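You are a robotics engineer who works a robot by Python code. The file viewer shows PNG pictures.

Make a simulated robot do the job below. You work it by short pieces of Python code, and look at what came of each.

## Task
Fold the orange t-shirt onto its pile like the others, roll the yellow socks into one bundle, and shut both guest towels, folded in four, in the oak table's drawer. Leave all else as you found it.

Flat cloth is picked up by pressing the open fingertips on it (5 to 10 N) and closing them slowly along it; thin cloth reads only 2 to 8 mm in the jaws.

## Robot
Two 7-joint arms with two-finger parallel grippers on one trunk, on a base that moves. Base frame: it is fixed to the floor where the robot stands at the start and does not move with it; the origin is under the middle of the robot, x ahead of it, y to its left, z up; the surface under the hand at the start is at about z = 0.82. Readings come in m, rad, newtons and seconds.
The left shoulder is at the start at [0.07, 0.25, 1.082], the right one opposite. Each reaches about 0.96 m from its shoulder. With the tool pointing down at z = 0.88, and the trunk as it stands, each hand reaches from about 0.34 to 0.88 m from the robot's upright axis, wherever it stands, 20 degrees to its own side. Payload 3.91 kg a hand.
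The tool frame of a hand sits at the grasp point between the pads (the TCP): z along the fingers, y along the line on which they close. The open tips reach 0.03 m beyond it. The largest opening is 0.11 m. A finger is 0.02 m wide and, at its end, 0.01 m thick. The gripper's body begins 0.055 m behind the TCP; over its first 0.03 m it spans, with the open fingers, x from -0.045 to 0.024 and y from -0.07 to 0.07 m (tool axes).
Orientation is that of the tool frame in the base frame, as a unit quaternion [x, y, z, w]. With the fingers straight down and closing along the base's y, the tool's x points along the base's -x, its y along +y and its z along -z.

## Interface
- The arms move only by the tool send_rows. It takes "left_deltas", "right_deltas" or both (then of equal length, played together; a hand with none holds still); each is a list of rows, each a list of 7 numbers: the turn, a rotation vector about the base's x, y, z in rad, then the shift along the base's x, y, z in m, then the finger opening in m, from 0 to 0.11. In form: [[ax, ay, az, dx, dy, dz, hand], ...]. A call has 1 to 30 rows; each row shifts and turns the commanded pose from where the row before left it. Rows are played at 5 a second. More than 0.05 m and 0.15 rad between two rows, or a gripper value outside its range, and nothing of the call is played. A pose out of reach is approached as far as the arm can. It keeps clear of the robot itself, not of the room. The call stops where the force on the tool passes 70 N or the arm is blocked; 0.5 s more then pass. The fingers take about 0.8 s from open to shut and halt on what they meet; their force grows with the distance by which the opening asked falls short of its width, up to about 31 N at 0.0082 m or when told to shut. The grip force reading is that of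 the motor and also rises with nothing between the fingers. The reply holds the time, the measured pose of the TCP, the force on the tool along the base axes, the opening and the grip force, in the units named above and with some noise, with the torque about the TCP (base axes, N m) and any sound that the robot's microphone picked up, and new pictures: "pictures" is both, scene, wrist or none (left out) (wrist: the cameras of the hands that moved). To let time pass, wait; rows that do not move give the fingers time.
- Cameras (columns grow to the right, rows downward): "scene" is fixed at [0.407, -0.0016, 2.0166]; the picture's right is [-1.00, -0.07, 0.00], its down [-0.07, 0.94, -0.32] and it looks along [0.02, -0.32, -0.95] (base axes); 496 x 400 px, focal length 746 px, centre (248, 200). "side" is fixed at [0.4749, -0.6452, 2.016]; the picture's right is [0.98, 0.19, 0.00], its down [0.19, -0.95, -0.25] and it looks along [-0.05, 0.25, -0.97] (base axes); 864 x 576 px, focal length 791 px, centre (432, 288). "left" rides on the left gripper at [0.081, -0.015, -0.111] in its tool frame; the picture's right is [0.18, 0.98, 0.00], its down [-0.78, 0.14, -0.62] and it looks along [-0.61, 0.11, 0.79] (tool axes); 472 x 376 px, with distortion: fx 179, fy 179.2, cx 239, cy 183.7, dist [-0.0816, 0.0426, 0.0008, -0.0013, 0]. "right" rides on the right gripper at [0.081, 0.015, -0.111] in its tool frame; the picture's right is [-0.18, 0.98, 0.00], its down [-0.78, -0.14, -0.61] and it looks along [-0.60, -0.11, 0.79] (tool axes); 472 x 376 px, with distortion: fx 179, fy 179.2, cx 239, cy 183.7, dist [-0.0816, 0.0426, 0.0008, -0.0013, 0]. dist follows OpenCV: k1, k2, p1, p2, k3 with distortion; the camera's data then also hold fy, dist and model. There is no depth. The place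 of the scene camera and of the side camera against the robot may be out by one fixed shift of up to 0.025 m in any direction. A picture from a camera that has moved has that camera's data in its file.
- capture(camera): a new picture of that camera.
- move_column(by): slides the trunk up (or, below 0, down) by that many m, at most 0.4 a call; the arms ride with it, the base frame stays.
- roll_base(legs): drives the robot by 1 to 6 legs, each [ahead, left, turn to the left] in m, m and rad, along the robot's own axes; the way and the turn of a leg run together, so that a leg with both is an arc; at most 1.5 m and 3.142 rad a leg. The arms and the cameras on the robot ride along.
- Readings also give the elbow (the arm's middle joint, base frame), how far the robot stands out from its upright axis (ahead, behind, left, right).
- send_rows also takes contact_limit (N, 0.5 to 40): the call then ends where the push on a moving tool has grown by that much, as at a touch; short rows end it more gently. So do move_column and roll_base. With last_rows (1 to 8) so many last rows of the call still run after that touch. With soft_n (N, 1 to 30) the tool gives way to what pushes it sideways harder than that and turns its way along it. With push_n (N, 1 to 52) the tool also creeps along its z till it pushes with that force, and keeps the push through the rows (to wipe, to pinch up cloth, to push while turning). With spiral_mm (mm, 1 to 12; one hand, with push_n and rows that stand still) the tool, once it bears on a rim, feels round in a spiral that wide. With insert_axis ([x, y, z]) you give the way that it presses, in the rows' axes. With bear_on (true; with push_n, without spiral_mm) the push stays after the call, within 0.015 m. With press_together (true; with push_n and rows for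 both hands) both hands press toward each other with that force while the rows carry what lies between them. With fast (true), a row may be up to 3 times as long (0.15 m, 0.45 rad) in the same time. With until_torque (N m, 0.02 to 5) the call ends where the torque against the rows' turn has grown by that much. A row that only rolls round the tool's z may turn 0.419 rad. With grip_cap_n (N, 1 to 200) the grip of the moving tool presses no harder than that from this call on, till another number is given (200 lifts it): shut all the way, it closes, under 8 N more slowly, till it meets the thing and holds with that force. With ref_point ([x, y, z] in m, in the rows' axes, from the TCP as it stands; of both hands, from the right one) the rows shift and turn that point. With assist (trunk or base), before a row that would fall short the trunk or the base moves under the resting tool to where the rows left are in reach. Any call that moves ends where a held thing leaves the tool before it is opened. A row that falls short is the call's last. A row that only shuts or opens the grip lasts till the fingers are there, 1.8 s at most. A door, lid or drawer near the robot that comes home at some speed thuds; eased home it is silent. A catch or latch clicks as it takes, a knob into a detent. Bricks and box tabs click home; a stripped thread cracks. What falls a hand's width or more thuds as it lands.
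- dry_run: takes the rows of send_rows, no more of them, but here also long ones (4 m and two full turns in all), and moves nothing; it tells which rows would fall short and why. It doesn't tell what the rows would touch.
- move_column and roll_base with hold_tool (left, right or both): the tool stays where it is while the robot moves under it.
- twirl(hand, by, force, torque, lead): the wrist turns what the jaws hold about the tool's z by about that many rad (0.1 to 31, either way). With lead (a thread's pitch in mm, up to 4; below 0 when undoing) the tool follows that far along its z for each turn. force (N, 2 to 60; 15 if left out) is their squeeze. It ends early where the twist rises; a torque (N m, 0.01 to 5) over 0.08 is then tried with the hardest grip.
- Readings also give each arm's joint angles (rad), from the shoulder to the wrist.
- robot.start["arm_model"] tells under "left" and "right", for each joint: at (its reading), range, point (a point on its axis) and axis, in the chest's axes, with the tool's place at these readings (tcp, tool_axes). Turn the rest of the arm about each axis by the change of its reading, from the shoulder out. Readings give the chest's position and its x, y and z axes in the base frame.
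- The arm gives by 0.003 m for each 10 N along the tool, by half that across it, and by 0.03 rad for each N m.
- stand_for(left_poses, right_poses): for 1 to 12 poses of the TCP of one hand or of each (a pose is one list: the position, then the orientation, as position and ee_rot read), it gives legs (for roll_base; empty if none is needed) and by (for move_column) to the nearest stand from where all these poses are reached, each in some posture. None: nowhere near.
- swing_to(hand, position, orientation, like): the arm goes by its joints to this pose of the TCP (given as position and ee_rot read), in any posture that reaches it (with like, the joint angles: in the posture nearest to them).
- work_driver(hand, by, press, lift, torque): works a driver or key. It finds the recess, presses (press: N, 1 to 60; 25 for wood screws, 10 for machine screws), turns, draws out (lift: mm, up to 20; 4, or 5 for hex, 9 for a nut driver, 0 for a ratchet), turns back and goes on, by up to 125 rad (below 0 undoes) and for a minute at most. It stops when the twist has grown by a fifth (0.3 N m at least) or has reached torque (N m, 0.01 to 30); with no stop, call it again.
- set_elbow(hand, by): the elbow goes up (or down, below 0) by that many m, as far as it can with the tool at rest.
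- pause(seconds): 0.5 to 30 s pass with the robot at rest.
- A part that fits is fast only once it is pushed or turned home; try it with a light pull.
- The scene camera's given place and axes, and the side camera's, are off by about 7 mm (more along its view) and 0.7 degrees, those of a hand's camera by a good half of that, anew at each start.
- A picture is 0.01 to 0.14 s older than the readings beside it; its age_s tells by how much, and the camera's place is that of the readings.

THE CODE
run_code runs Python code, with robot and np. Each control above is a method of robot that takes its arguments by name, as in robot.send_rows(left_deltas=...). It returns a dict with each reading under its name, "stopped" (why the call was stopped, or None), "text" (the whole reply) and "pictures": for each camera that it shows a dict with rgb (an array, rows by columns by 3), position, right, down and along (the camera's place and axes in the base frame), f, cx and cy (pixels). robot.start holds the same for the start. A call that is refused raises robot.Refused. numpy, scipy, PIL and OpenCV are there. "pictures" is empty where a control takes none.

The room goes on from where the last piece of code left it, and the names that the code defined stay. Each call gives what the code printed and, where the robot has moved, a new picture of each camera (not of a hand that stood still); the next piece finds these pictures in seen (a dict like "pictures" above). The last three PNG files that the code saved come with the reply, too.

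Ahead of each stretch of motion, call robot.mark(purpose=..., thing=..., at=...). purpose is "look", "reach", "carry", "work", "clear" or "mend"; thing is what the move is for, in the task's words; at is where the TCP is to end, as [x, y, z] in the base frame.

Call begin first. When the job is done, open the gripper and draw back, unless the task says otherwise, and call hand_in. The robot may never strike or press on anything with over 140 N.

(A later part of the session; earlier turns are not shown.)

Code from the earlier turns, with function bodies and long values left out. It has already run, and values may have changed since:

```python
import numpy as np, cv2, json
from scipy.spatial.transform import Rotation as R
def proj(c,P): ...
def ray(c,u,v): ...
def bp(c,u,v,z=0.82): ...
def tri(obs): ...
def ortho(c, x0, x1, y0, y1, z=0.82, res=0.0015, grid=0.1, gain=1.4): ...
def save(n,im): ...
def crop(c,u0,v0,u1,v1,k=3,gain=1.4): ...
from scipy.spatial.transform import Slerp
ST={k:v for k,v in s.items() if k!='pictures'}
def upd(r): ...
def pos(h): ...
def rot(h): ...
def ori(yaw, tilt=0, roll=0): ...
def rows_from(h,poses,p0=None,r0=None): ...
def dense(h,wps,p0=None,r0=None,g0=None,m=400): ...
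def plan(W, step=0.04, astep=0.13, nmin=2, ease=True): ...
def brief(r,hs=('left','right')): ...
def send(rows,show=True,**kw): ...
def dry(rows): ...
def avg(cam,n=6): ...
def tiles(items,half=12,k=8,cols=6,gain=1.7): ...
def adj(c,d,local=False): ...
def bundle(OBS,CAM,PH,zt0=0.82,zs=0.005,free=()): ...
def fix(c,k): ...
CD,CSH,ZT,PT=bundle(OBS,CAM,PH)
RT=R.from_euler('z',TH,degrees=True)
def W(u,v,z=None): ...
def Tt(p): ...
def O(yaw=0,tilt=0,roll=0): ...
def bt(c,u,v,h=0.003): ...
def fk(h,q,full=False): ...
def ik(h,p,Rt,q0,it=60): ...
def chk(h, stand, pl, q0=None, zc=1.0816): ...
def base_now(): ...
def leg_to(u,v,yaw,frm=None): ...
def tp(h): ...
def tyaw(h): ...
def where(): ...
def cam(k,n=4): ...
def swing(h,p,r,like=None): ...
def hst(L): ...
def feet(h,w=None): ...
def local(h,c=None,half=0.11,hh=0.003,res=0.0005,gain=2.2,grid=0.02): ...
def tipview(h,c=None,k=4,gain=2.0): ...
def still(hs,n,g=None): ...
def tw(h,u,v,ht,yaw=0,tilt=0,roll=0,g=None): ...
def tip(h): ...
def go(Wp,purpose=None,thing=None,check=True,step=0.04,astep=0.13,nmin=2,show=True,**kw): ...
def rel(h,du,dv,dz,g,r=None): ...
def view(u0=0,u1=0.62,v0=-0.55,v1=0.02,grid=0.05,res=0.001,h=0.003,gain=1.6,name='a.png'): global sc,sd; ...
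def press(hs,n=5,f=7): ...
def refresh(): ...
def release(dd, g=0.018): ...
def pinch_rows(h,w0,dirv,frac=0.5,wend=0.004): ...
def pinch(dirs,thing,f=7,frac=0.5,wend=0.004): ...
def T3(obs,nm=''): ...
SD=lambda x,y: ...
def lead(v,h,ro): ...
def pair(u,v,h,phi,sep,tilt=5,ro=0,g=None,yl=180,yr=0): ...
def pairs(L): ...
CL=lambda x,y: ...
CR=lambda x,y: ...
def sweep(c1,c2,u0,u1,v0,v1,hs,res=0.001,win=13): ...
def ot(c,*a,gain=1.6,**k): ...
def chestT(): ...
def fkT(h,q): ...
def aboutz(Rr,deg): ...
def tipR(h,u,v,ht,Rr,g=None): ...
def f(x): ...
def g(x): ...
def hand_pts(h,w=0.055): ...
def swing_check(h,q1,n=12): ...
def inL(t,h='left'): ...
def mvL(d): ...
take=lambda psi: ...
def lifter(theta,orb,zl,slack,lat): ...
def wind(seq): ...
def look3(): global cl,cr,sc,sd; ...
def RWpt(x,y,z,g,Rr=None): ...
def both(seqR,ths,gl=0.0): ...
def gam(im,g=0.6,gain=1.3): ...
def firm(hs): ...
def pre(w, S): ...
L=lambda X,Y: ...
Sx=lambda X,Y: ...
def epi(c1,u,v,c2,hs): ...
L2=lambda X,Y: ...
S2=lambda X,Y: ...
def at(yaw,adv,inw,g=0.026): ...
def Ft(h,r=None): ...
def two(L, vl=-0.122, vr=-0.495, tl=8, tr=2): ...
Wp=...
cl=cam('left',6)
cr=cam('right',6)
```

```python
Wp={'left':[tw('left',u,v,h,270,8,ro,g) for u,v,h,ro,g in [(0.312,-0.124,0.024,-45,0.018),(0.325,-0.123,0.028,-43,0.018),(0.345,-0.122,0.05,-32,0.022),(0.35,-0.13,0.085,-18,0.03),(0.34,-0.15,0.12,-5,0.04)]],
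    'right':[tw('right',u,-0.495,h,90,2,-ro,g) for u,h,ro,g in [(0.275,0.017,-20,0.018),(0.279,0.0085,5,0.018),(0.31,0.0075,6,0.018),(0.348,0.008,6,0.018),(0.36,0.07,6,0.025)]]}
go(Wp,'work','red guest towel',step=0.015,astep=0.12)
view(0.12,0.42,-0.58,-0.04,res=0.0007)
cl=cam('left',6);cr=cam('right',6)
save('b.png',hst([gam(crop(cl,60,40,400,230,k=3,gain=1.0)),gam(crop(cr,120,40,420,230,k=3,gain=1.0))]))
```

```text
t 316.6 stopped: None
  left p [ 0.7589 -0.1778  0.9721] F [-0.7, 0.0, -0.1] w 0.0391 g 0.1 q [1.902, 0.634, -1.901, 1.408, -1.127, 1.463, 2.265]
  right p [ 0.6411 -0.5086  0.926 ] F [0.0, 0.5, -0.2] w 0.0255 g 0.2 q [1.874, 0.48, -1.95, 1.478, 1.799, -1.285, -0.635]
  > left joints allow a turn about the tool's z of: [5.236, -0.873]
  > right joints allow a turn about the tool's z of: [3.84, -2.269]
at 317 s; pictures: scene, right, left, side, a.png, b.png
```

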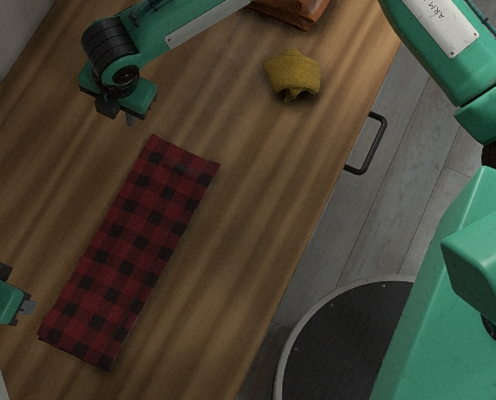

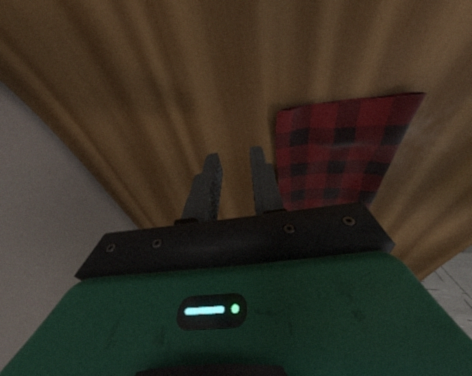

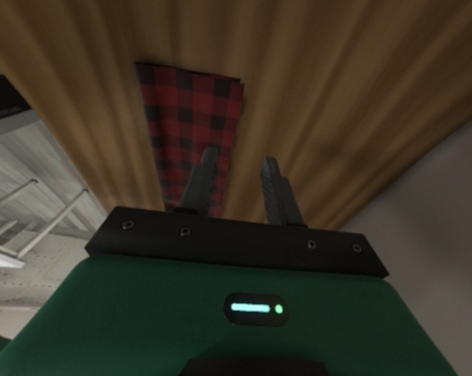

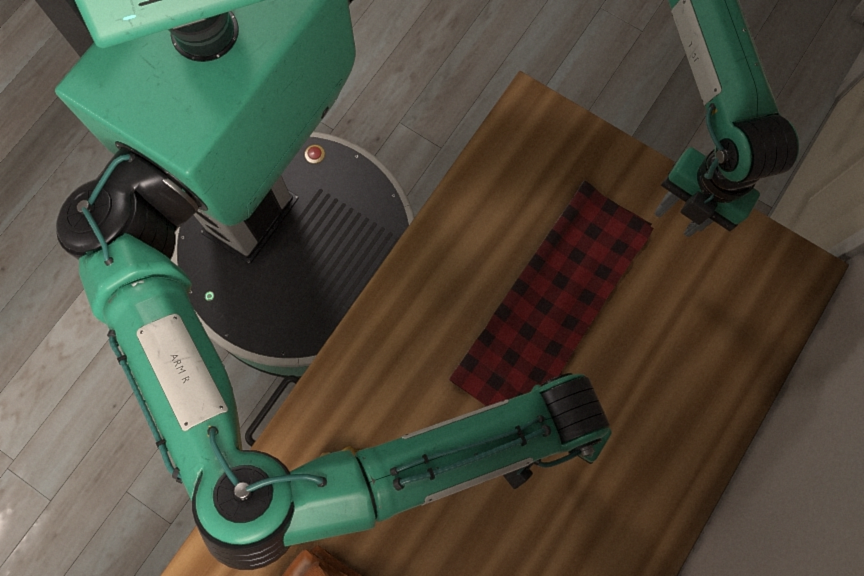

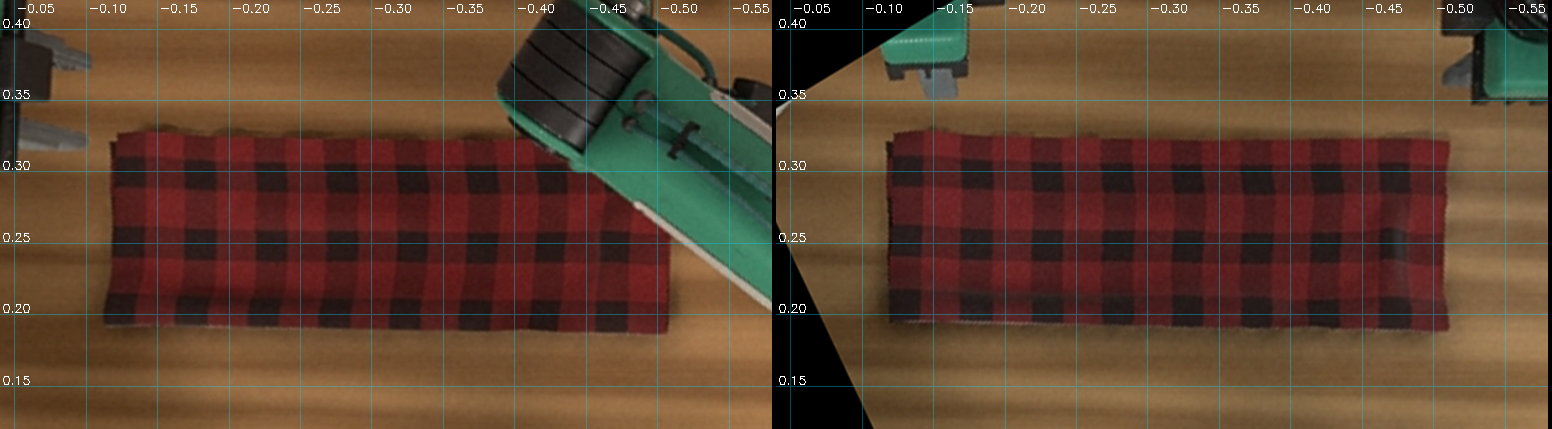

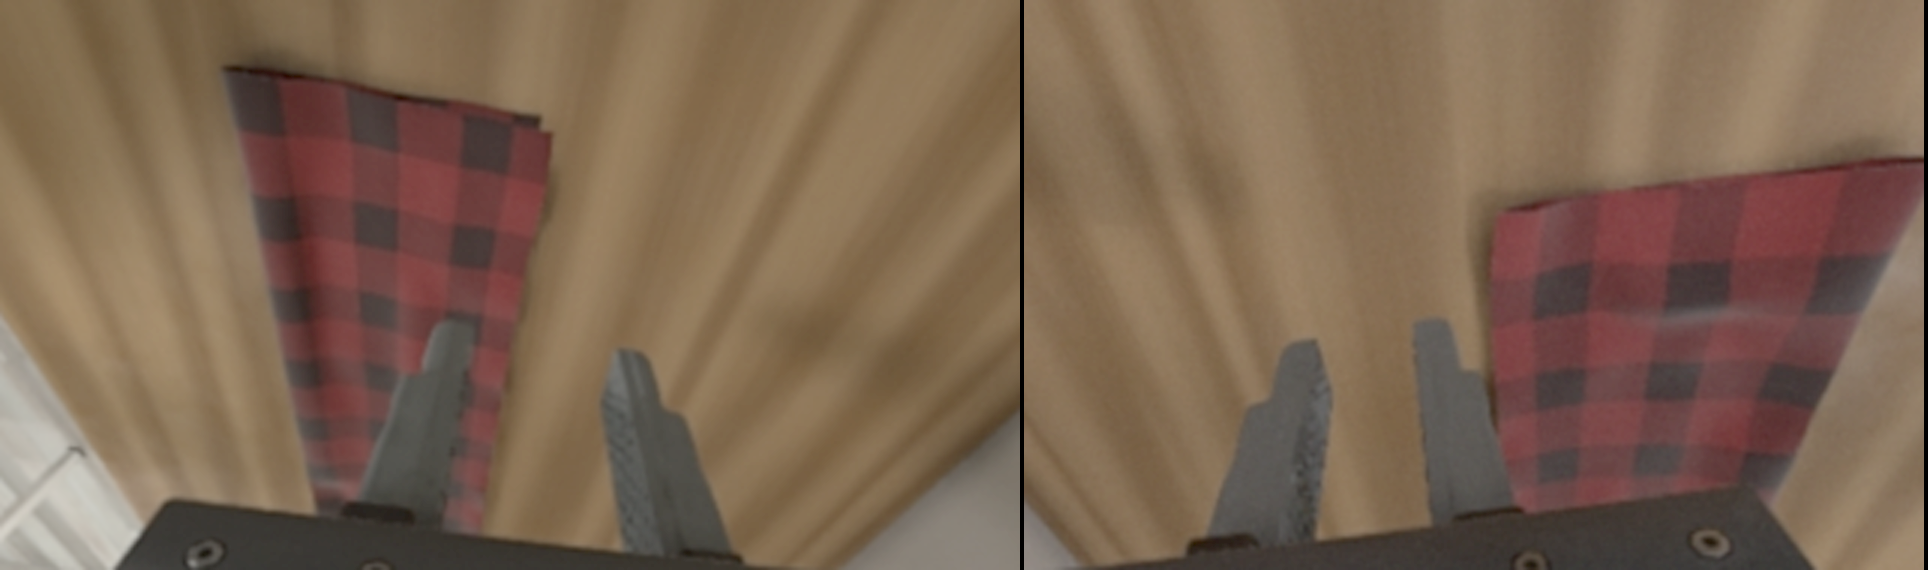

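```python
np.set_printoptions(suppress=True,linewidth=160)
S3=(-0.42,-0.22,-65)
print({h:[j['range'] for j in robot.start['arm_model'][h]['joints']] if 'joints' in robot.start['arm_model'][h] else robot.start['arm_model'][h].keys() for h in ['left','right']})
chk('right',S3,[(-0.13,-0.694,0.97,70,0,-30),(-0.12,-0.694,0.83,90,-10,-48),(-0.046,-0.694,0.757,90,-10,-48),(-0.2,-0.694,0.757,90,-10,-48),(-0.34,-0.694,0.757,90,-10,-48)])
print()
chk('right',S3,[(-0.2,-0.62,1.0,0,8,0),(-0.2,-0.58,0.75,0,8,0),(-0.2,-0.8,0.75,0,8,0)])
chk('left',S3,[(-0.1,-0.62,1.0,180,8,0),(-0.1,-0.58,0.75,180,8,0),(-0.1,-0.8,0.75,180,8,0)])
S1=(-0.34,-0.30,0)
chk('right',S1,[(0.207,-0.314,0.86,0,8,0)]);chk('left',S1,[(0.31,-0.314,0.86,180,8,0)])
S1=(-0.37,-0.20,-20)
chk('right',S1,[(0.207,-0.314,0.86,0,8,0)]);chk('left',S1,[(0.31,-0.314,0.86,180,8,0)])
```

```text
{'left': dict_keys(['at', 'range', 'point', 'axis', 'slides', 'tcp', 'tool_axes']), 'right': dict_keys(['at', 'range', 'point', 'axis', 'slides', 'tcp', 'tool_axes'])}
r [ -0.13   -0.694   0.97   70.      0.    -30.   ] err 0.000 [ 1.74  0.37 -1.62  1.88  1.36 -1.15 -0.76] elbow [-0.57 -0.78  1.15]
r [ -0.12   -0.694   0.83   90.    -10.    -48.   ] err 0.000 [ 1.28  0.47 -1.59  1.92  0.77 -0.79 -1.1 ] elbow [-0.62 -0.77  0.98]
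r [ -0.046  -0.694   0.757  90.    -10.    -48.   ] err 0.000 [ 1.09  0.27 -1.51  1.64  0.69 -0.77 -1.24] elbow [-0.55 -0.74  0.9 ]
r [ -0.2    -0.694   0.757  90.    -10.    -48.   ] err 0.000 [ 0.96  0.65 -1.43  2.02  0.66 -0.78 -1.29] elbow [-0.71 -0.73  0.9 ]
r [ -0.34   -0.694   0.757  90.    -10.    -48.   ] err 0.000 [ 0.84  1.03 -1.38  2.23  0.73 -0.63 -1.43] elbow [-0.85 -0.68  0.94]

r [-0.2  -0.62  1.    0.    8.    0.  ] err 0.000 [ 1.9   0.34 -1.63  1.94  1.82 -1.38  0.46] elbow [-0.57 -0.76  1.21]
r [-0.2  -0.58  0.75  0.    8.    0.  ] err 0.000 [ 1.37  0.28 -1.78  1.97  1.21 -1.29  0.62] elbow [-0.54 -0.77  1.  ]
r [-0.2  -0.8   0.75  0.    8.    0.  ] err 0.000 [ 1.33  0.41 -1.6   1.51  1.36 -1.29 -0.02] elbow [-0.59 -0.77  0.99]
l [ -0.1   -0.62   1.   180.     8.     0.  ] err 0.000 [ 1.98  0.67 -1.79  1.94 -1.15  1.4   2.35] elbow [ 0.17 -0.35  1.21]
l [ -0.1   -0.58   0.75 180.     8.     0.  ] err 0.000 [ 1.35  0.75 -1.72  2.03 -1.76  1.28  2.44] elbow [ 0.2  -0.34  1.01]
l [ -0.1   -0.8    0.75 180.     8.     0.  ] err 0.000 [ 1.38  0.31 -1.65  1.25 -1.58  1.32  2.06] elbow [ 0.09 -0.47  1.01]
r [ 0.207 -0.314  0.86   0.     8.     0.   ] err 0.000 [ 1.68  0.36 -1.79  1.79  1.49 -1.35  1.45] elbow [ 0.11 -0.67  1.12]
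l [  0.31   -0.314   0.86  180.      8.      0.   ] err 0.000 [ 1.62  0.13 -1.76  1.16 -1.33  1.5   1.  ] elbow [ 0.13 -0.01  1.1 ]
r [ 0.207 -0.314  0.86   0.     8.     0.   ] err 0.000 [ 1.63  0.11 -1.73  1.5   1.52 -1.35  1.05] elbow [-0.03 -0.62  1.1 ]
l [  0.31   -0.314   0.86  180.      8.      0.   ] err 0.000 [ 1.62  0.41 -1.76  1.25 -1.34  1.48  1.17] elbow [0.18 0.02 1.1 ]
at 317 s; pictures: none, as the robot has not moved
```

```python
go({'right':[pre(tw('right',-0.14,-0.72,0.13,55,0,-20,0.03),S3)],'left':[pre(tw('left',0.13,-0.45,0.15,175,8,0,0.04),S3)]},'reach','drawer handle',show=False)
r=upd(robot.roll_base(legs=[leg_to(*S3)]));print(r['stopped'])
def cw(u,v,z,yaw,tilt,roll,g): return (W(u,v,z),O(yaw,tilt,roll),g)
go({'right':[cw(-0.135,-0.70,0.88,78,-4,-38,0.034),cw(-0.105,-0.694,0.80,90,-6,-50,0.034)]},'reach','drawer handle')
where()
cr=cam('right',8);sd=cam('side',6);sc=cam('scene',6)
save('a.png',gam(crop(cr,0,0,472,376,k=3,gain=1.0)))
```

```text
None
t 324.0 stopped: None
  right p [ 0.1391 -0.5213  0.7998] F [0.4, 0.0, -0.1] w 0.0346 g 0.1 q [1.518, 0.382, -1.944, 1.85, 0.632, -0.51, -0.696]
  > right joints allow a turn about the tool's z of: [5.061, -3.84]
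base [ -0.422  -0.217 -65.253] chest z 1.0836
  left uvz [ 0.1265 -0.4557  1.0028] yaw 175 zaxis [-0.14  0.01 -0.99] w 0.0391 elbow [ 0.22 -0.1   1.13]
  right uvz [-0.1054 -0.6934  0.7998] yaw 90 zaxis [ 0.77 -0.07 -0.64] w 0.0346 elbow [-0.58 -0.78  1.06]
at 324 s; pictures: scene, right, left, side, a.png
```

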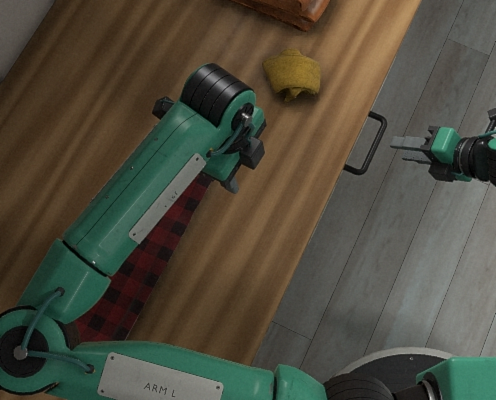

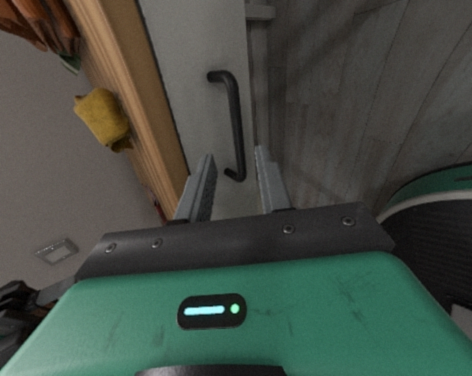

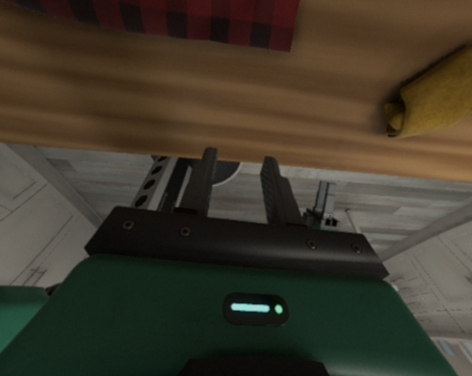

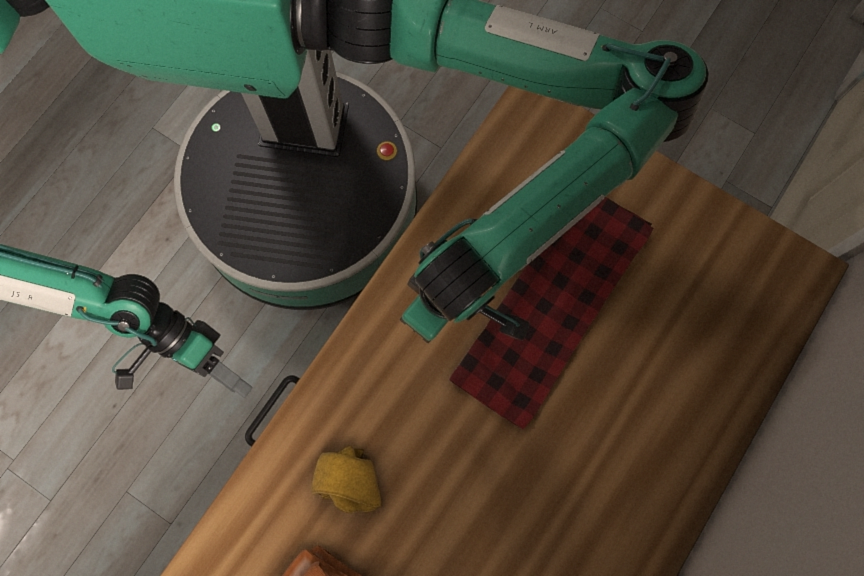

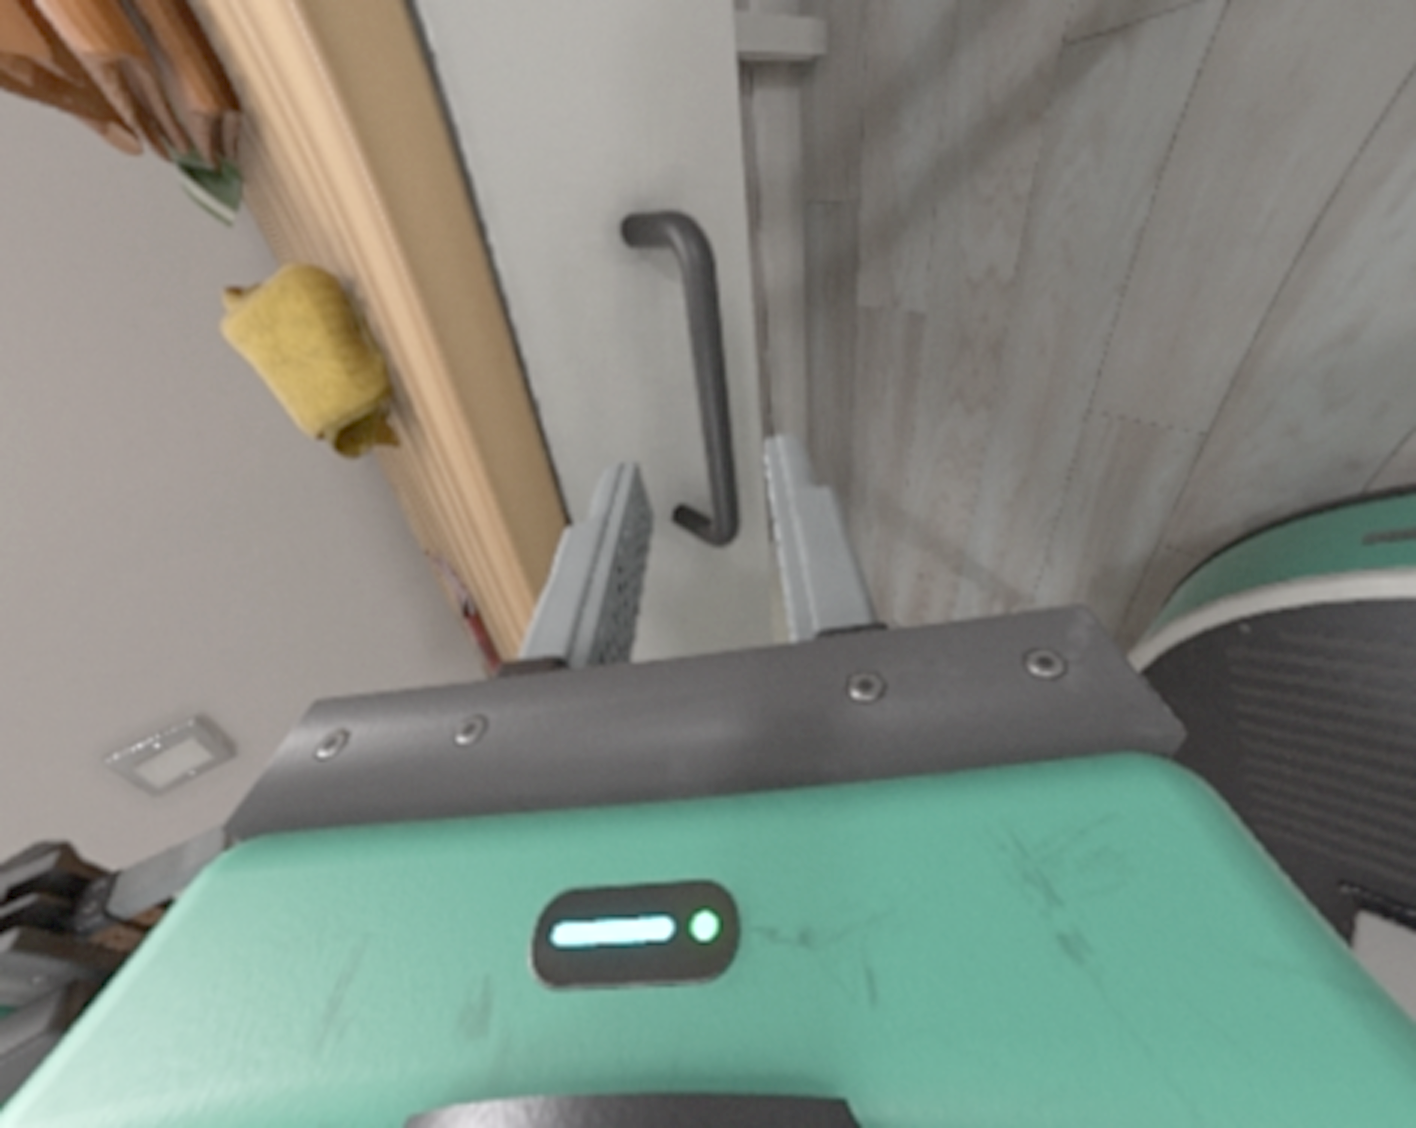

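```python
save('a.png',hst([gam(crop(sd,225,360,315,460,k=8,gain=1.0)),gam(crop(sc,330,100,420,190,k=8,gain=1.0))]))
def plane_u(c,x,y,u):
    p0=Tt(c['position']);p1=Tt(bp(c,x,y,0.3));t=(u-p0[0])/(p1[0]-p0[0]);return p0+t*(p1-p0)
for nm,a in [('far bend',[(cr,231,75.5),(sd,249,438),(sc,383.5,120.5)]),('near bend',[(cr,241.5,177),(sd,289,380),(sc,361,171.5)])]:
    t=T3(a,nm);print(t[2]+ZT)
for x,y in [(210,76),(227,171),(180,130),(141,10),(245,20),(254,120)]:
    print((x,y),[plane_u(cr,x,y,u).round(3) for u in (0,0.005)])
print('bar',[plane_u(cr,236.5,125,u).round(4) for u in (-0.032,-0.036,-0.04)])
```

```text
far bend [-0.033 -0.753 -0.088] [array([0.6, 3. ]), array([-1.3,  1.4]), array([-0.3, -0. ])]
0.7375054428039329
near bend [-0.035 -0.639 -0.086] [array([ 0.1, -0.3]), array([ 0. , -0.4]), array([-0.1, -0.3])]
0.739589324662637
(210, 76) [array([ 0.   , -0.756,  0.741]), array([ 0.005, -0.756,  0.738])]
(227, 171) [array([ 0.   , -0.634,  0.739]), array([ 0.005, -0.63 ,  0.736])]
(180, 130) [array([ 0.   , -0.709,  0.791]), array([ 0.005, -0.708,  0.789])]
(141, 10) [array([ 0.   , -0.808,  0.795]), array([ 0.005, -0.809,  0.793])]
(245, 20) [array([ 0.   , -0.806,  0.684]), array([ 0.005, -0.807,  0.68 ])]
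(254, 120) [array([ 0.   , -0.693,  0.68 ]), array([ 0.005, -0.691,  0.675])]
bar [array([-0.032 , -0.7055,  0.7367]), array([-0.036 , -0.7069,  0.7398]), array([-0.04  , -0.7083,  0.7428])]
at 324 s; pictures: a.png
```

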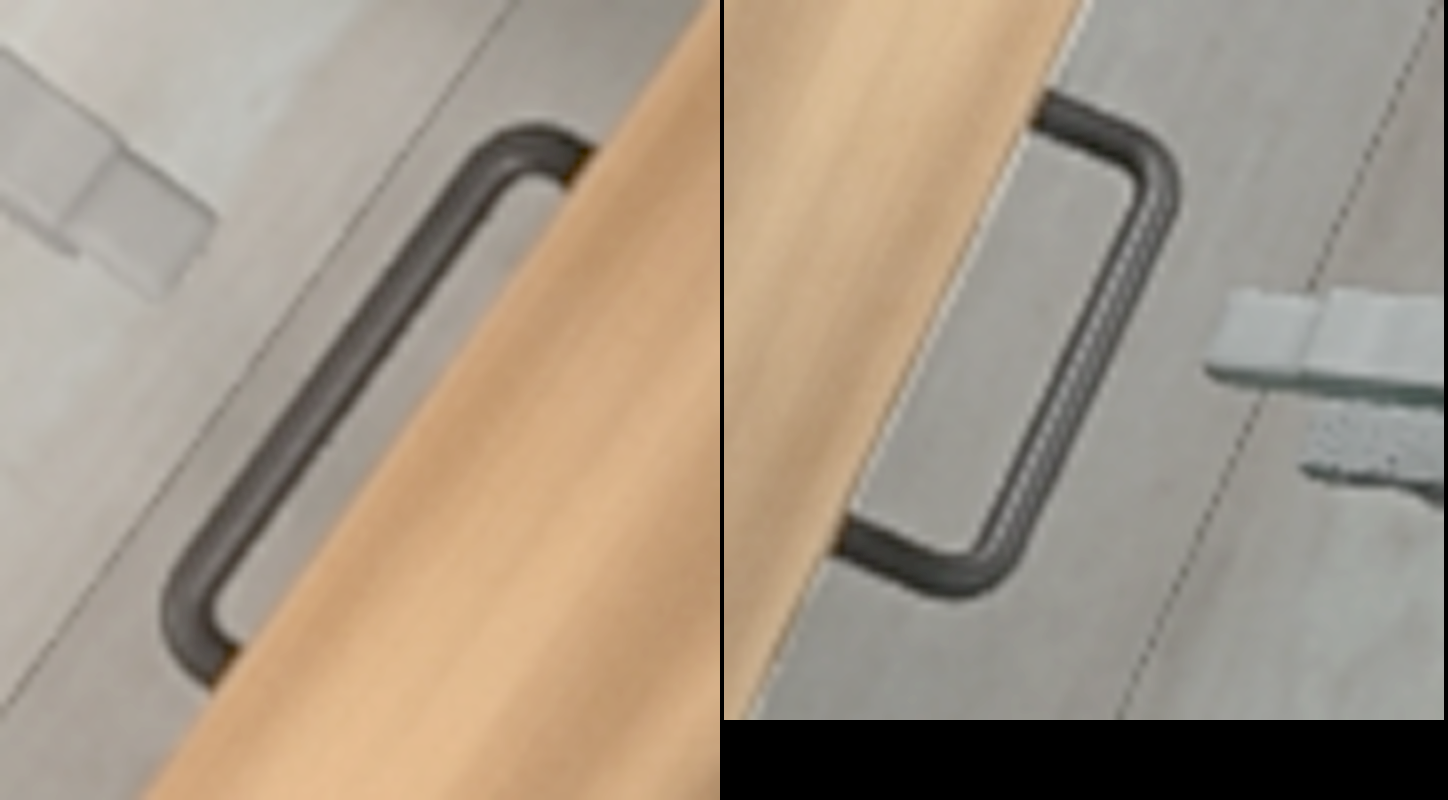

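```python
go({'right':[cw(-0.066,-0.694,0.765,90,-6,-50,0.029),cw(-0.0455,-0.694,0.7478,90,-6,-50,0.027)]},'reach','drawer handle',step=0.02)
r=send({'right':[[0,0,0,0,0,0,0.0]]*2});firm(['right'])
print(Tt(pos('right')),RT.inv().apply(ST['right_contact_force']))
if 0.005<ST['right_width']<0.016:
    robot.mark(purpose='work',thing='drawer',at=W(-0.225,-0.694,0.748).tolist())
    st=[0.003,0.006,0.01,0.014,0.018,0.02,0.02,0.02,0.02,0.02,0.015,0.01,0.004]
    r=send({'right':[[0,0,0,*map(float,RT.apply([-s,0,0])),0.0] for s in st]},soft_n=6)
    print(Tt(pos('right')),RT.inv().apply(ST['right_contact_force']),r['text'][-400:])
```

```text
t 325.5 stopped: None
  right p [ 0.1943 -0.5444  0.7482] F [0.2, 0.0, 0.2] w 0.0274 g 0.1 q [1.424, 0.223, -1.95, 1.62, 0.618, -0.454, -0.714]
  > right joints allow a turn about the tool's z of: [4.363, -3.84]
t 326.8 stopped: None
  right p [ 0.1951 -0.5439  0.7481] F [3.8, -0.3, 0.1] w 0.0129 g 31.3 q [1.421, 0.223, -1.946, 1.62, 0.623, -0.457, -0.707]
  > right joints allow a turn about the tool's z of: [4.363, -3.84]
[-0.04499067 -0.69369984  0.7481    ] [3.64120244 1.1276723  0.1       ]
t 329.8 stopped: None
  right p [ 0.0315 -0.4766  0.7472] F [12.0, 0.4, -0.1] w 0.0118 g 31.2 q [1.36, 0.67, -1.944, 2.035, 0.44, -0.489, -0.689]
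  > right joints allow a turn about the tool's z of: [5.411, -3.491]
[-0.22188147 -0.69172656  0.7472    ] [10.99987644  4.81276618 -0.1       ]  -1.944, 2.035, 0.44, -0.489, -0.689]
right_elbow: [-0.4431, -0.373, 1.0079]
right joints allow a turn about the tool's z of: [5.411, -3.491]
trunk travel left (down, up): [-0.519, 0.421]
robot x, y, heading: [0.021, 0.0386, -1.518]
stands out: [0.56, 0.29, 0.72, 0.56]
chest position: [0.0221, 0.0346, 1.0837]
chest axes: [[0.053, -0.9986, -0.0035], [0.9986, 0.053, -0.0021], [0.0023, -0.0034, 1.0]]
at 330 s; pictures: scene, right, side
```

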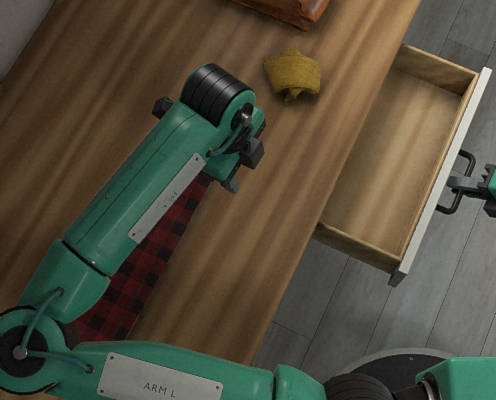

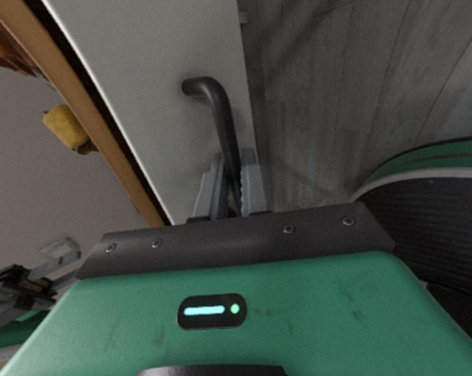

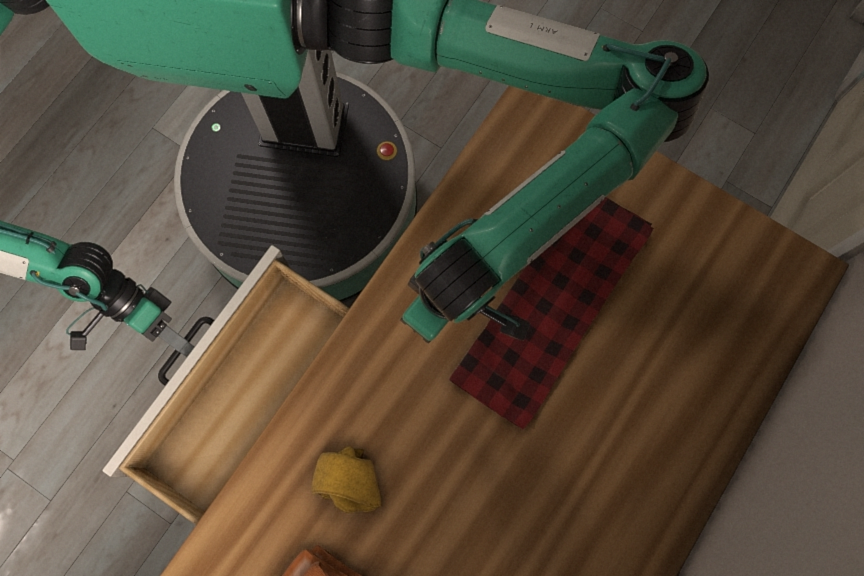

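```python
robot.mark(purpose='work',thing='drawer',at=W(-0.335,-0.692,0.748).tolist())
r=send({'right':[[0,0,0,*map(float,RT.apply([-0.0095,0,0])),0.0] for s in range(12)]},soft_n=6,contact_limit=10)
print(Tt(pos('right')),RT.inv().apply(ST['right_contact_force']))
sd=cam('side',8);sc=cam('scene',8)
save('a.png',hst([gam(crop(sd,20,190,370,540,k=3,gain=1.0)),gam(crop(sc,296,20,496,340,k=3,gain=1.0))]))
```

```text
t 334.8 stopped: None
  right p [-0.0739 -0.4333  0.7469] F [12.8, 1.4, -1.6] w 0.0118 g 30.9 q [1.363, 0.972, -2.021, 2.204, 0.375, -0.396, -0.773]
  > right joints allow a turn about the tool's z of: [5.585, -3.142]
[-0.33582255 -0.69050943  0.7469    ] [11.37297338  6.03783706 -1.6       ]
at 335 s; pictures: scene, right, side, a.png
```

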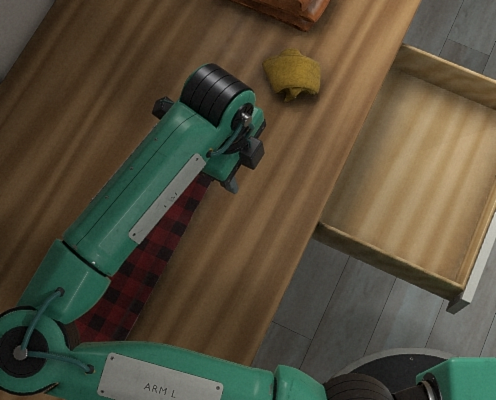

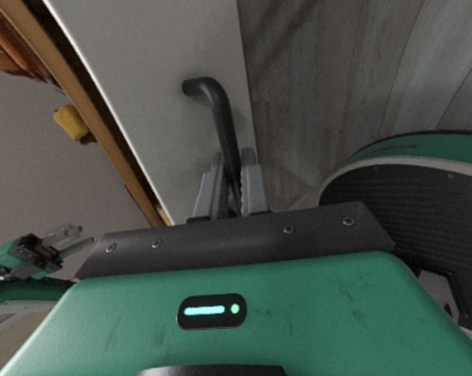

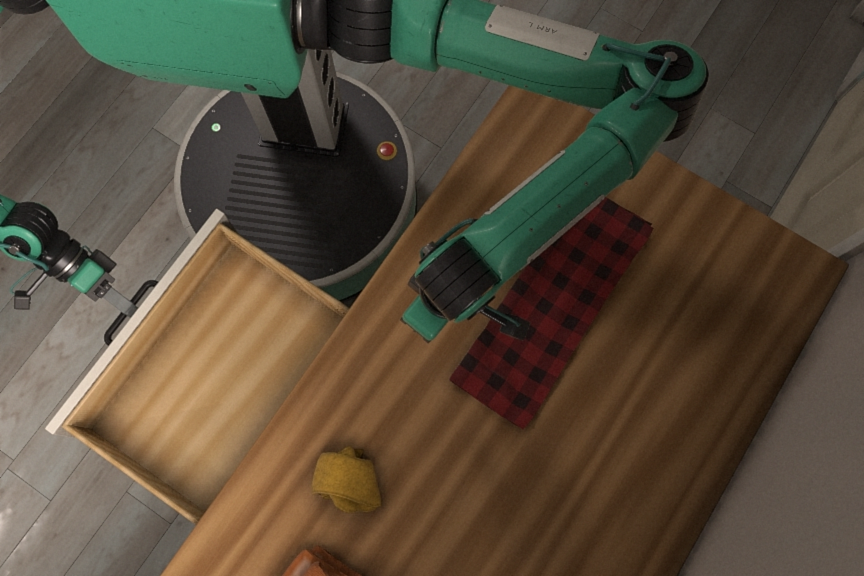

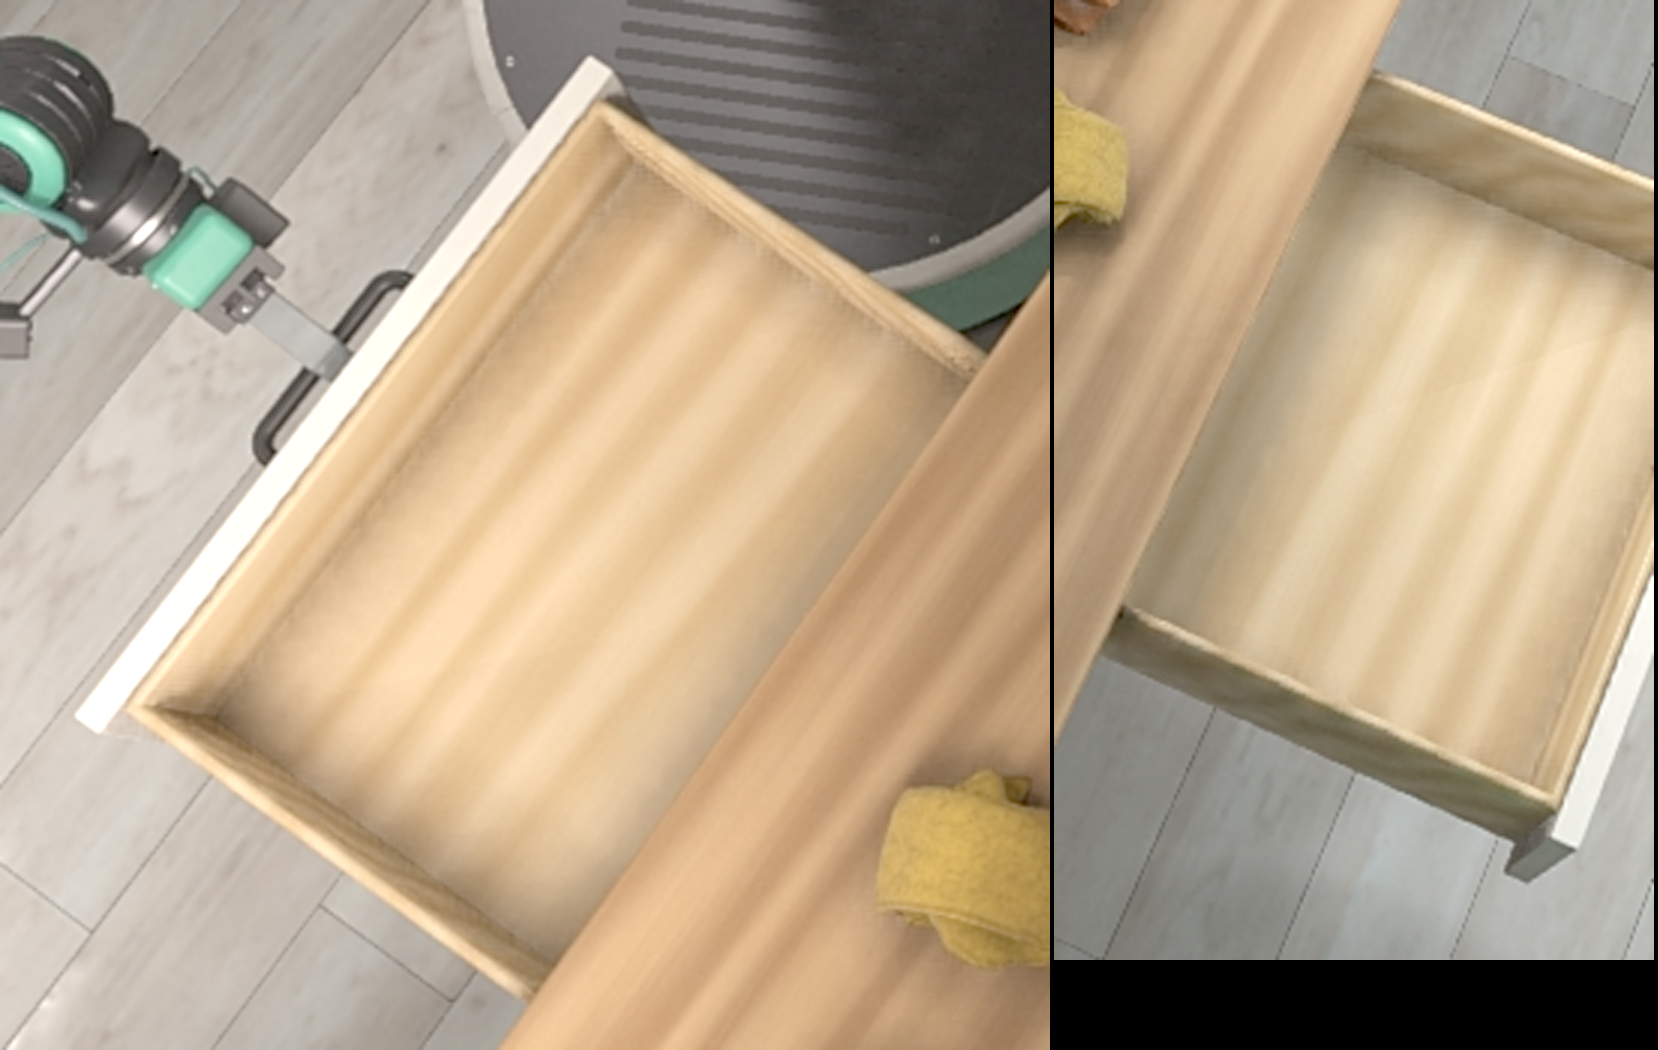

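```python
D=lambda X,Y:(sd,20+X/3-0.5,190+Y/3-0.5)
C=lambda X,Y:(sc,296+(X-1054)/3-0.5,20+Y/3-0.5)
t=T3([D(603,108),C(1552,795)],'inner top left corner');print(t[2]+ZT)
t=T3([D(592,58),C(1576,850)],'front top left outer');print(t[2]+ZT)
for zz in (0.69,0.70):
  print(zz,'floor corners',bt(*D(638,162),zz-ZT).round(3),bt(*D(220,718),zz-ZT).round(3),bt(*C(1654,268),zz-ZT).round(3),bt(*C(1360,150),zz-ZT).round(3))
for zz in (0.775,0.785):
  print(zz,'rim',bt(*D(603,108),zz-ZT).round(3),bt(*D(145,708),zz-ZT).round(3),bt(*D(978,362),zz-ZT).round(3),bt(*D(538,985),zz-ZT).round(3),bt(*C(1375,75),zz-ZT).round(3),bt(*C(1125,607),zz-ZT).round(3))
print(bt(*D(592,58),0.792-ZT),bt(*D(76,716),0.792-ZT),bt(*D(100,733),0.792-ZT))
```

```text
inner top left corner [-0.265 -0.498 -0.027] [array([-0.6, -0.1]), array([-0.6,  0.1])]
0.7986642360588245
front top left outer [-0.289 -0.477 -0.033] [array([-0.1,  0. ]), array([-0.1,  0. ])]
0.792114855427999
0.69 floor corners [-0.272 -0.497  0.69 ] [-0.269 -0.883  0.69 ] [-0.224 -0.895  0.69 ] [-0.017 -0.893  0.69 ]
0.7 floor corners [-0.268 -0.498  0.7  ] [-0.265 -0.882  0.7  ] [-0.223 -0.889  0.7  ] [-0.017 -0.887  0.7  ]
0.775 rim [-0.274 -0.494  0.775] [-0.271 -0.887  0.775] [-0.017 -0.498  0.775] [-0.016 -0.885  0.775] [-0.008 -0.897  0.775] [-0.005 -0.505  0.775]
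0.785 rim [-0.269 -0.495  0.785] [-0.267 -0.886  0.785] [-0.015 -0.499  0.785] [-0.014 -0.883  0.785] [-0.008 -0.891  0.785] [-0.006 -0.501  0.785]
[-0.28918315 -0.47648315  0.792     ] [-0.29055358 -0.90687564  0.792     ] [-0.27476038 -0.906712    0.792     ]
at 335 s; pictures: none, as the robot has not moved
```

```python
b=base_now()
for z in (0.8,0.85,0.9,0.95,1.0):
    out=[]
    for (x,y),bb in [((122,78),b),((290,97),b),((243,222),(-0.321,-0.366,-0.1)),((347,88),(-0.321,-0.366,-0.1))]:
        p=bt(sd,x,y,z-ZT);out.append(R.from_euler('z',-bb[2],degrees=True).apply([p[0]-bb[0],p[1]-bb[1],0])[:2].round(3))
    print(z,out)
for (x,y) in [(260,143),(338,153),(349,105)]:
    for z in (0.25,0.3,0.35):
        p=bt(sd,x,y,z-ZT);print('plate',z,R.from_euler('z',-b[2],degrees=True).apply([p[0]-b[0],p[1]-b[1],0])[:2].round(3),end=' ')
    print()
S1=(-0.33,-0.27,-5)
chk('right',S1,[(0.207,-0.314,0.86,0,8,0)]);chk('left',S1,[(0.31,-0.314,0.86,180,8,0)])
for S_ in [S3,(-0.40,-0.21,-70)]:
  print(S_)
  chk('right',S_,[(-0.05,-0.74,0.98,-90,8,0),(-0.22,-0.74,0.74,-90,8,0),(-0.05,-0.55,0.98,-90,8,0),(-0.22,-0.55,0.74,-90,8,0)],q0=np.array([1.68,0.36,-1.79,1.79,1.49,-1.35,1.45]))
  chk('left',S_,[(-0.05,-0.84,0.98,90,8,0),(-0.22,-0.84,0.74,90,8,0),(-0.05,-0.65,0.98,90,8,0),(-0.22,-0.65,0.74,90,8,0)])
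```

```text
0.8 [array([ 0.086, -0.198]), array([0.076, 0.094]), array([ 0.085, -0.106]), array([0.086, 0.187])]
0.85 [array([ 0.11 , -0.173]), array([0.101, 0.107]), array([ 0.105, -0.114]), array([0.106, 0.167])]
0.9 [array([ 0.135, -0.147]), array([0.127, 0.12 ]), array([ 0.125, -0.122]), array([0.126, 0.147])]
0.95 [array([ 0.16 , -0.122]), array([0.152, 0.134]), array([ 0.145, -0.131]), array([0.146, 0.127])]
1.0 [array([ 0.185, -0.097]), array([0.177, 0.147]), array([ 0.165, -0.139]), array([0.166, 0.107])]
plate 0.25 [-0.069 -0.102] plate 0.3 [-0.048 -0.087] plate 0.35 [-0.026 -0.072] 
plate 0.25 [-0.073  0.09 ] plate 0.3 [-0.051  0.1  ] plate 0.35 [-0.029  0.109] 
plate 0.25 [-0.203  0.094] plate 0.3 [-0.178  0.103] plate 0.35 [-0.153  0.113] 
r [ 0.207 -0.314  0.86   0.     8.     0.   ] err 0.000 [ 1.47  0.34 -1.55  1.8   1.34 -1.55  1.36] elbow [ 0.08 -0.67  1.05]
l [  0.31   -0.314   0.86  180.      8.      0.   ] err 0.000 [ 1.63  0.21 -1.78  1.25 -1.32  1.48  1.1 ] elbow [0.16 0.01 1.1 ]
(-0.42, -0.22, -65)
r [ -0.05  -0.74   0.98 -90.     8.     0.  ] err 0.000 [ 1.79 -0.04 -1.67  1.19  1.68 -1.57  1.65] elbow [-0.42 -0.72  1.17]
r [ -0.22  -0.74   0.74 -90.     8.     0.  ] err 0.000 [ 1.38  0.38 -1.73  1.7   1.22 -1.4   1.82] elbow [-0.58 -0.78  1.01]
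r [ -0.05  -0.55   0.98 -90.     8.     0.  ] err 0.000 [ 1.88 -0.17 -1.65  1.51  1.77 -1.53  2.09] elbow [-0.38 -0.69  1.2 ]
r [ -0.22  -0.55   0.74 -90.     8.     0.  ] err 0.000 [ 1.35  0.18 -1.82  2.01  1.15 -1.5   2.33] elbow [-0.5  -0.76  0.99]
l [-0.05 -0.84  0.98 90.    8.    0.  ] err 0.000 [ 1.8   0.16 -1.82  0.92 -1.22  1.68  0.3 ] elbow [ 0.04 -0.51  1.17]
l [-0.22 -0.84  0.74 90.    8.    0.  ] err 0.000 [ 1.41 -0.08 -1.76  0.89 -1.52  1.46  0.55] elbow [-0.05 -0.55  1.01]
l [-0.05 -0.65  0.98 90.    8.    0.  ] err 0.000 [ 1.91  0.61 -1.8   1.76 -1.22  1.61  0.67] elbow [ 0.16 -0.38  1.19]
l [-0.22 -0.65  0.74 90.    8.    0.  ] err 0.000 [ 1.45  0.27 -1.84  1.74 -1.61  1.36  1.03] elbow [ 0.08 -0.49  1.03]
(-0.4, -0.21, -70)
r [ -0.05  -0.74   0.98 -90.     8.     0.  ] err 0.000 [ 1.78 -0.1  -1.65  1.14  1.67 -1.57  1.59] elbow [-0.42 -0.7   1.17]
r [ -0.22  -0.74   0.74 -90.     8.     0.  ] err 0.000 [ 1.38  0.32 -1.73  1.66  1.23 -1.39  1.75] elbow [-0.58 -0.75  1.01]
r [ -0.05  -0.55   0.98 -90.     8.     0.  ] err 0.000 [ 1.88 -0.21 -1.64  1.5   1.77 -1.53  2.04] elbow [-0.39 -0.67  1.2 ]
r [ -0.22  -0.55   0.74 -90.     8.     0.  ] err 0.000 [ 1.36  0.15 -1.82  2.    1.16 -1.49  2.26] elbow [-0.52 -0.74  1.  ]
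l [-0.05 -0.84  0.98 90.    8.    0.  ] err 0.000 [ 1.82  0.26 -1.83  1.02 -1.22  1.67  0.38] elbow [ 0.07 -0.52  1.17]
l [-0.22 -0.84  0.74 90.    8.    0.  ] err 0.000 [ 1.42 -0.   -1.76  0.96 -1.51  1.44  0.61] elbow [-0.02 -0.56  1.02]
l [-0.05 -0.65  0.98 90.    8.    0.  ] err 0.000 [ 1.91  0.68 -1.79  1.82 -1.22  1.61  0.75] elbow [ 0.19 -0.39  1.19]
l [-0.22 -0.65  0.74 90.    8.    0.  ] err 0.000 [ 1.45  0.33 -1.84  1.77 -1.62  1.36  1.1 ] elbow [ 0.09 -0.51  1.03]
at 335 s; pictures: none, as the robot has not moved
```

```python
robot.mark(purpose='work',thing='drawer',at=W(-0.376,-0.691,0.748).tolist())
r=send({'right':[[0,0,0,*map(float,RT.apply([-0.008,0,0])),0.0] for s in range(5)]},soft_n=6,contact_limit=10)
print(Tt(pos('right')),RT.inv().apply(ST['right_contact_force']))
robot.mark(purpose='clear',thing='drawer handle',at=W(-0.42,-0.69,0.85).tolist())
r=send({'right':[[0,0,0,0,0,0,0.028]]})
HP=Tt(pos('right'));print(HP)
```

```text
t 336.9 stopped: None
  right p [-0.1106 -0.4182  0.7467] F [12.7, 0.6, -2.0] w 0.0118 g 31.1 q [1.388, 1.082, -2.077, 2.241, 0.377, -0.333, -0.827]
  > right joints allow a turn about the tool's z of: [5.585, -3.142]
[-0.37550506 -0.69006421  0.7467    ] [11.57615202  5.25763296 -2.        ]
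t 338.3 stopped: None
  right p [-0.1101 -0.4179  0.7472] F [0.6, -0.1, -0.1] w 0.0277 g 0.0 q [1.391, 1.079, -2.077, 2.243, 0.38, -0.339, -0.826]
  > right joints allow a turn about the tool's z of: [5.585, -3.142]
[-0.37515159 -0.68960046  0.7472    ]
at 338 s; pictures: scene, right, side
```

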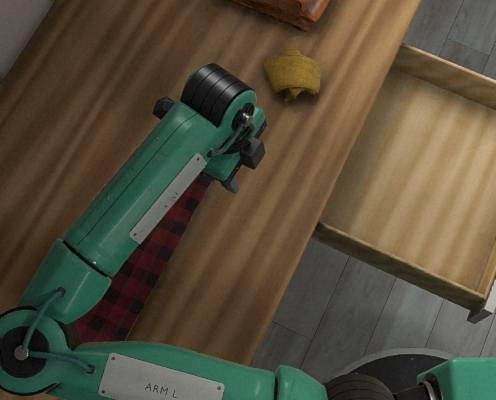

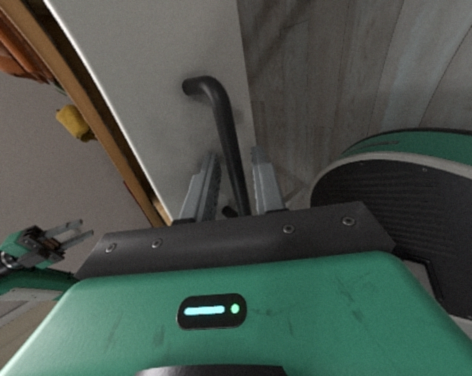

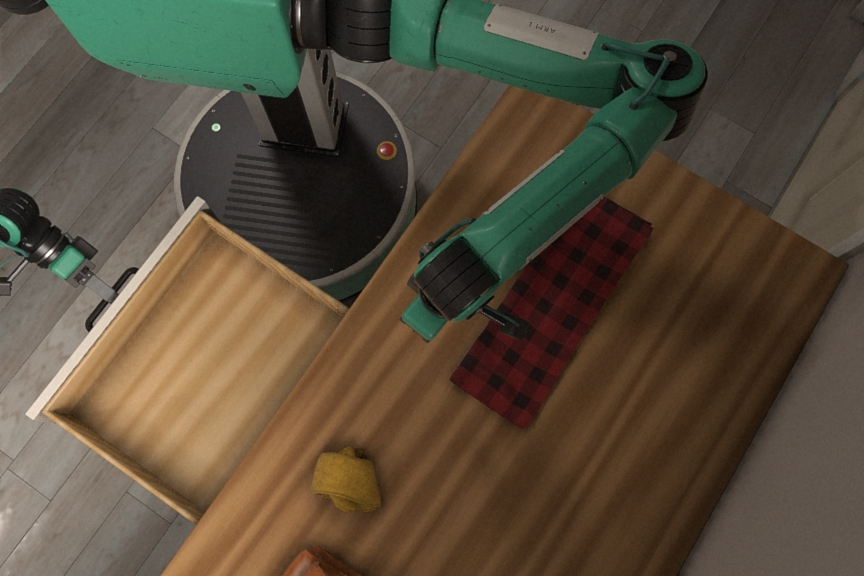

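```python
S1=(-0.38,-0.22,-22)
wr=pre(tw('right',0.185,-0.32,0.12,0,8,0,0.044),S1);wl=pre(tw('left',0.335,-0.31,0.12,180,8,0,0.044),S1)
print(Tt(wr[0]),Tt(wl[0]))
pl0=(pos('left'),rot('left'),0.04)
def mix(a,b,t): return (a[0]*(1-t)+b[0]*t,Slerp([0,1],R.concatenate([a[1],b[1]]))(t),a[2]*(1-t)+b[2]*t)
go({'right':[cw(-0.402,-0.688,0.775,90,-6,-50,0.028),cw(-0.39,-0.685,0.87,70,-2,-36,0.032),cw(-0.26,-0.68,0.96,10,5,-12,0.04),wr],
    'left':[mix(pl0,wl,0.05),mix(pl0,wl,0.25),mix(pl0,wl,0.65),wl]},'reach','red guest towel',show=False)
r=upd(robot.roll_base(legs=[leg_to(*S1)]));print(r['stopped'])
go(pairs([(0.2585,-0.314,0.028,-1,0.104,8,0,0.044)]),'reach','red guest towel')
where()
cl=cam('left',6);cr=cam('right',6)
save('a.png',hst([gam(local('left',cl,half=0.1,res=0.0003,gain=1.0,hh=0.005)),gam(local('right',cr,half=0.1,res=0.0003,gain=1.0,hh=0.01))]))
```

```text
[-0.08236675 -0.67412011  0.97570804] [ 0.03981695 -0.77534257  0.97270804]
None
t 347.2 stopped: None
  left p [ 0.6695 -0.3248  0.8805] F [-0.9, 0.2, 0.1] w 0.0422 g 0.1 q [1.709, 0.504, -1.838, 1.318, -1.274, 1.466, 1.131]
  right p [ 0.5653 -0.2826  0.8839] F [0.1, 0.8, -0.1] w 0.0437 g 0.1 q [1.768, -0.002, -1.838, 1.447, 1.676, -1.262, 1.061]
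  > left joints allow a turn about the tool's z of: [4.014, -1.92]
  > right joints allow a turn about the tool's z of: [1.92, -4.014]
base [ -0.38   -0.221 -21.938] chest z 1.0833
  left uvz [ 0.3146 -0.3146  0.8805] yaw 179 zaxis [-0.14  0.   -0.99] w 0.0422 elbow [0.17 0.01 1.13]
  right uvz [ 0.2022 -0.3139  0.8839] yaw -1 zaxis [ 0.14 -0.   -0.99] w 0.0437 elbow [-0.04 -0.61  1.16]
at 347 s; pictures: scene, right, left, side, a.png
```

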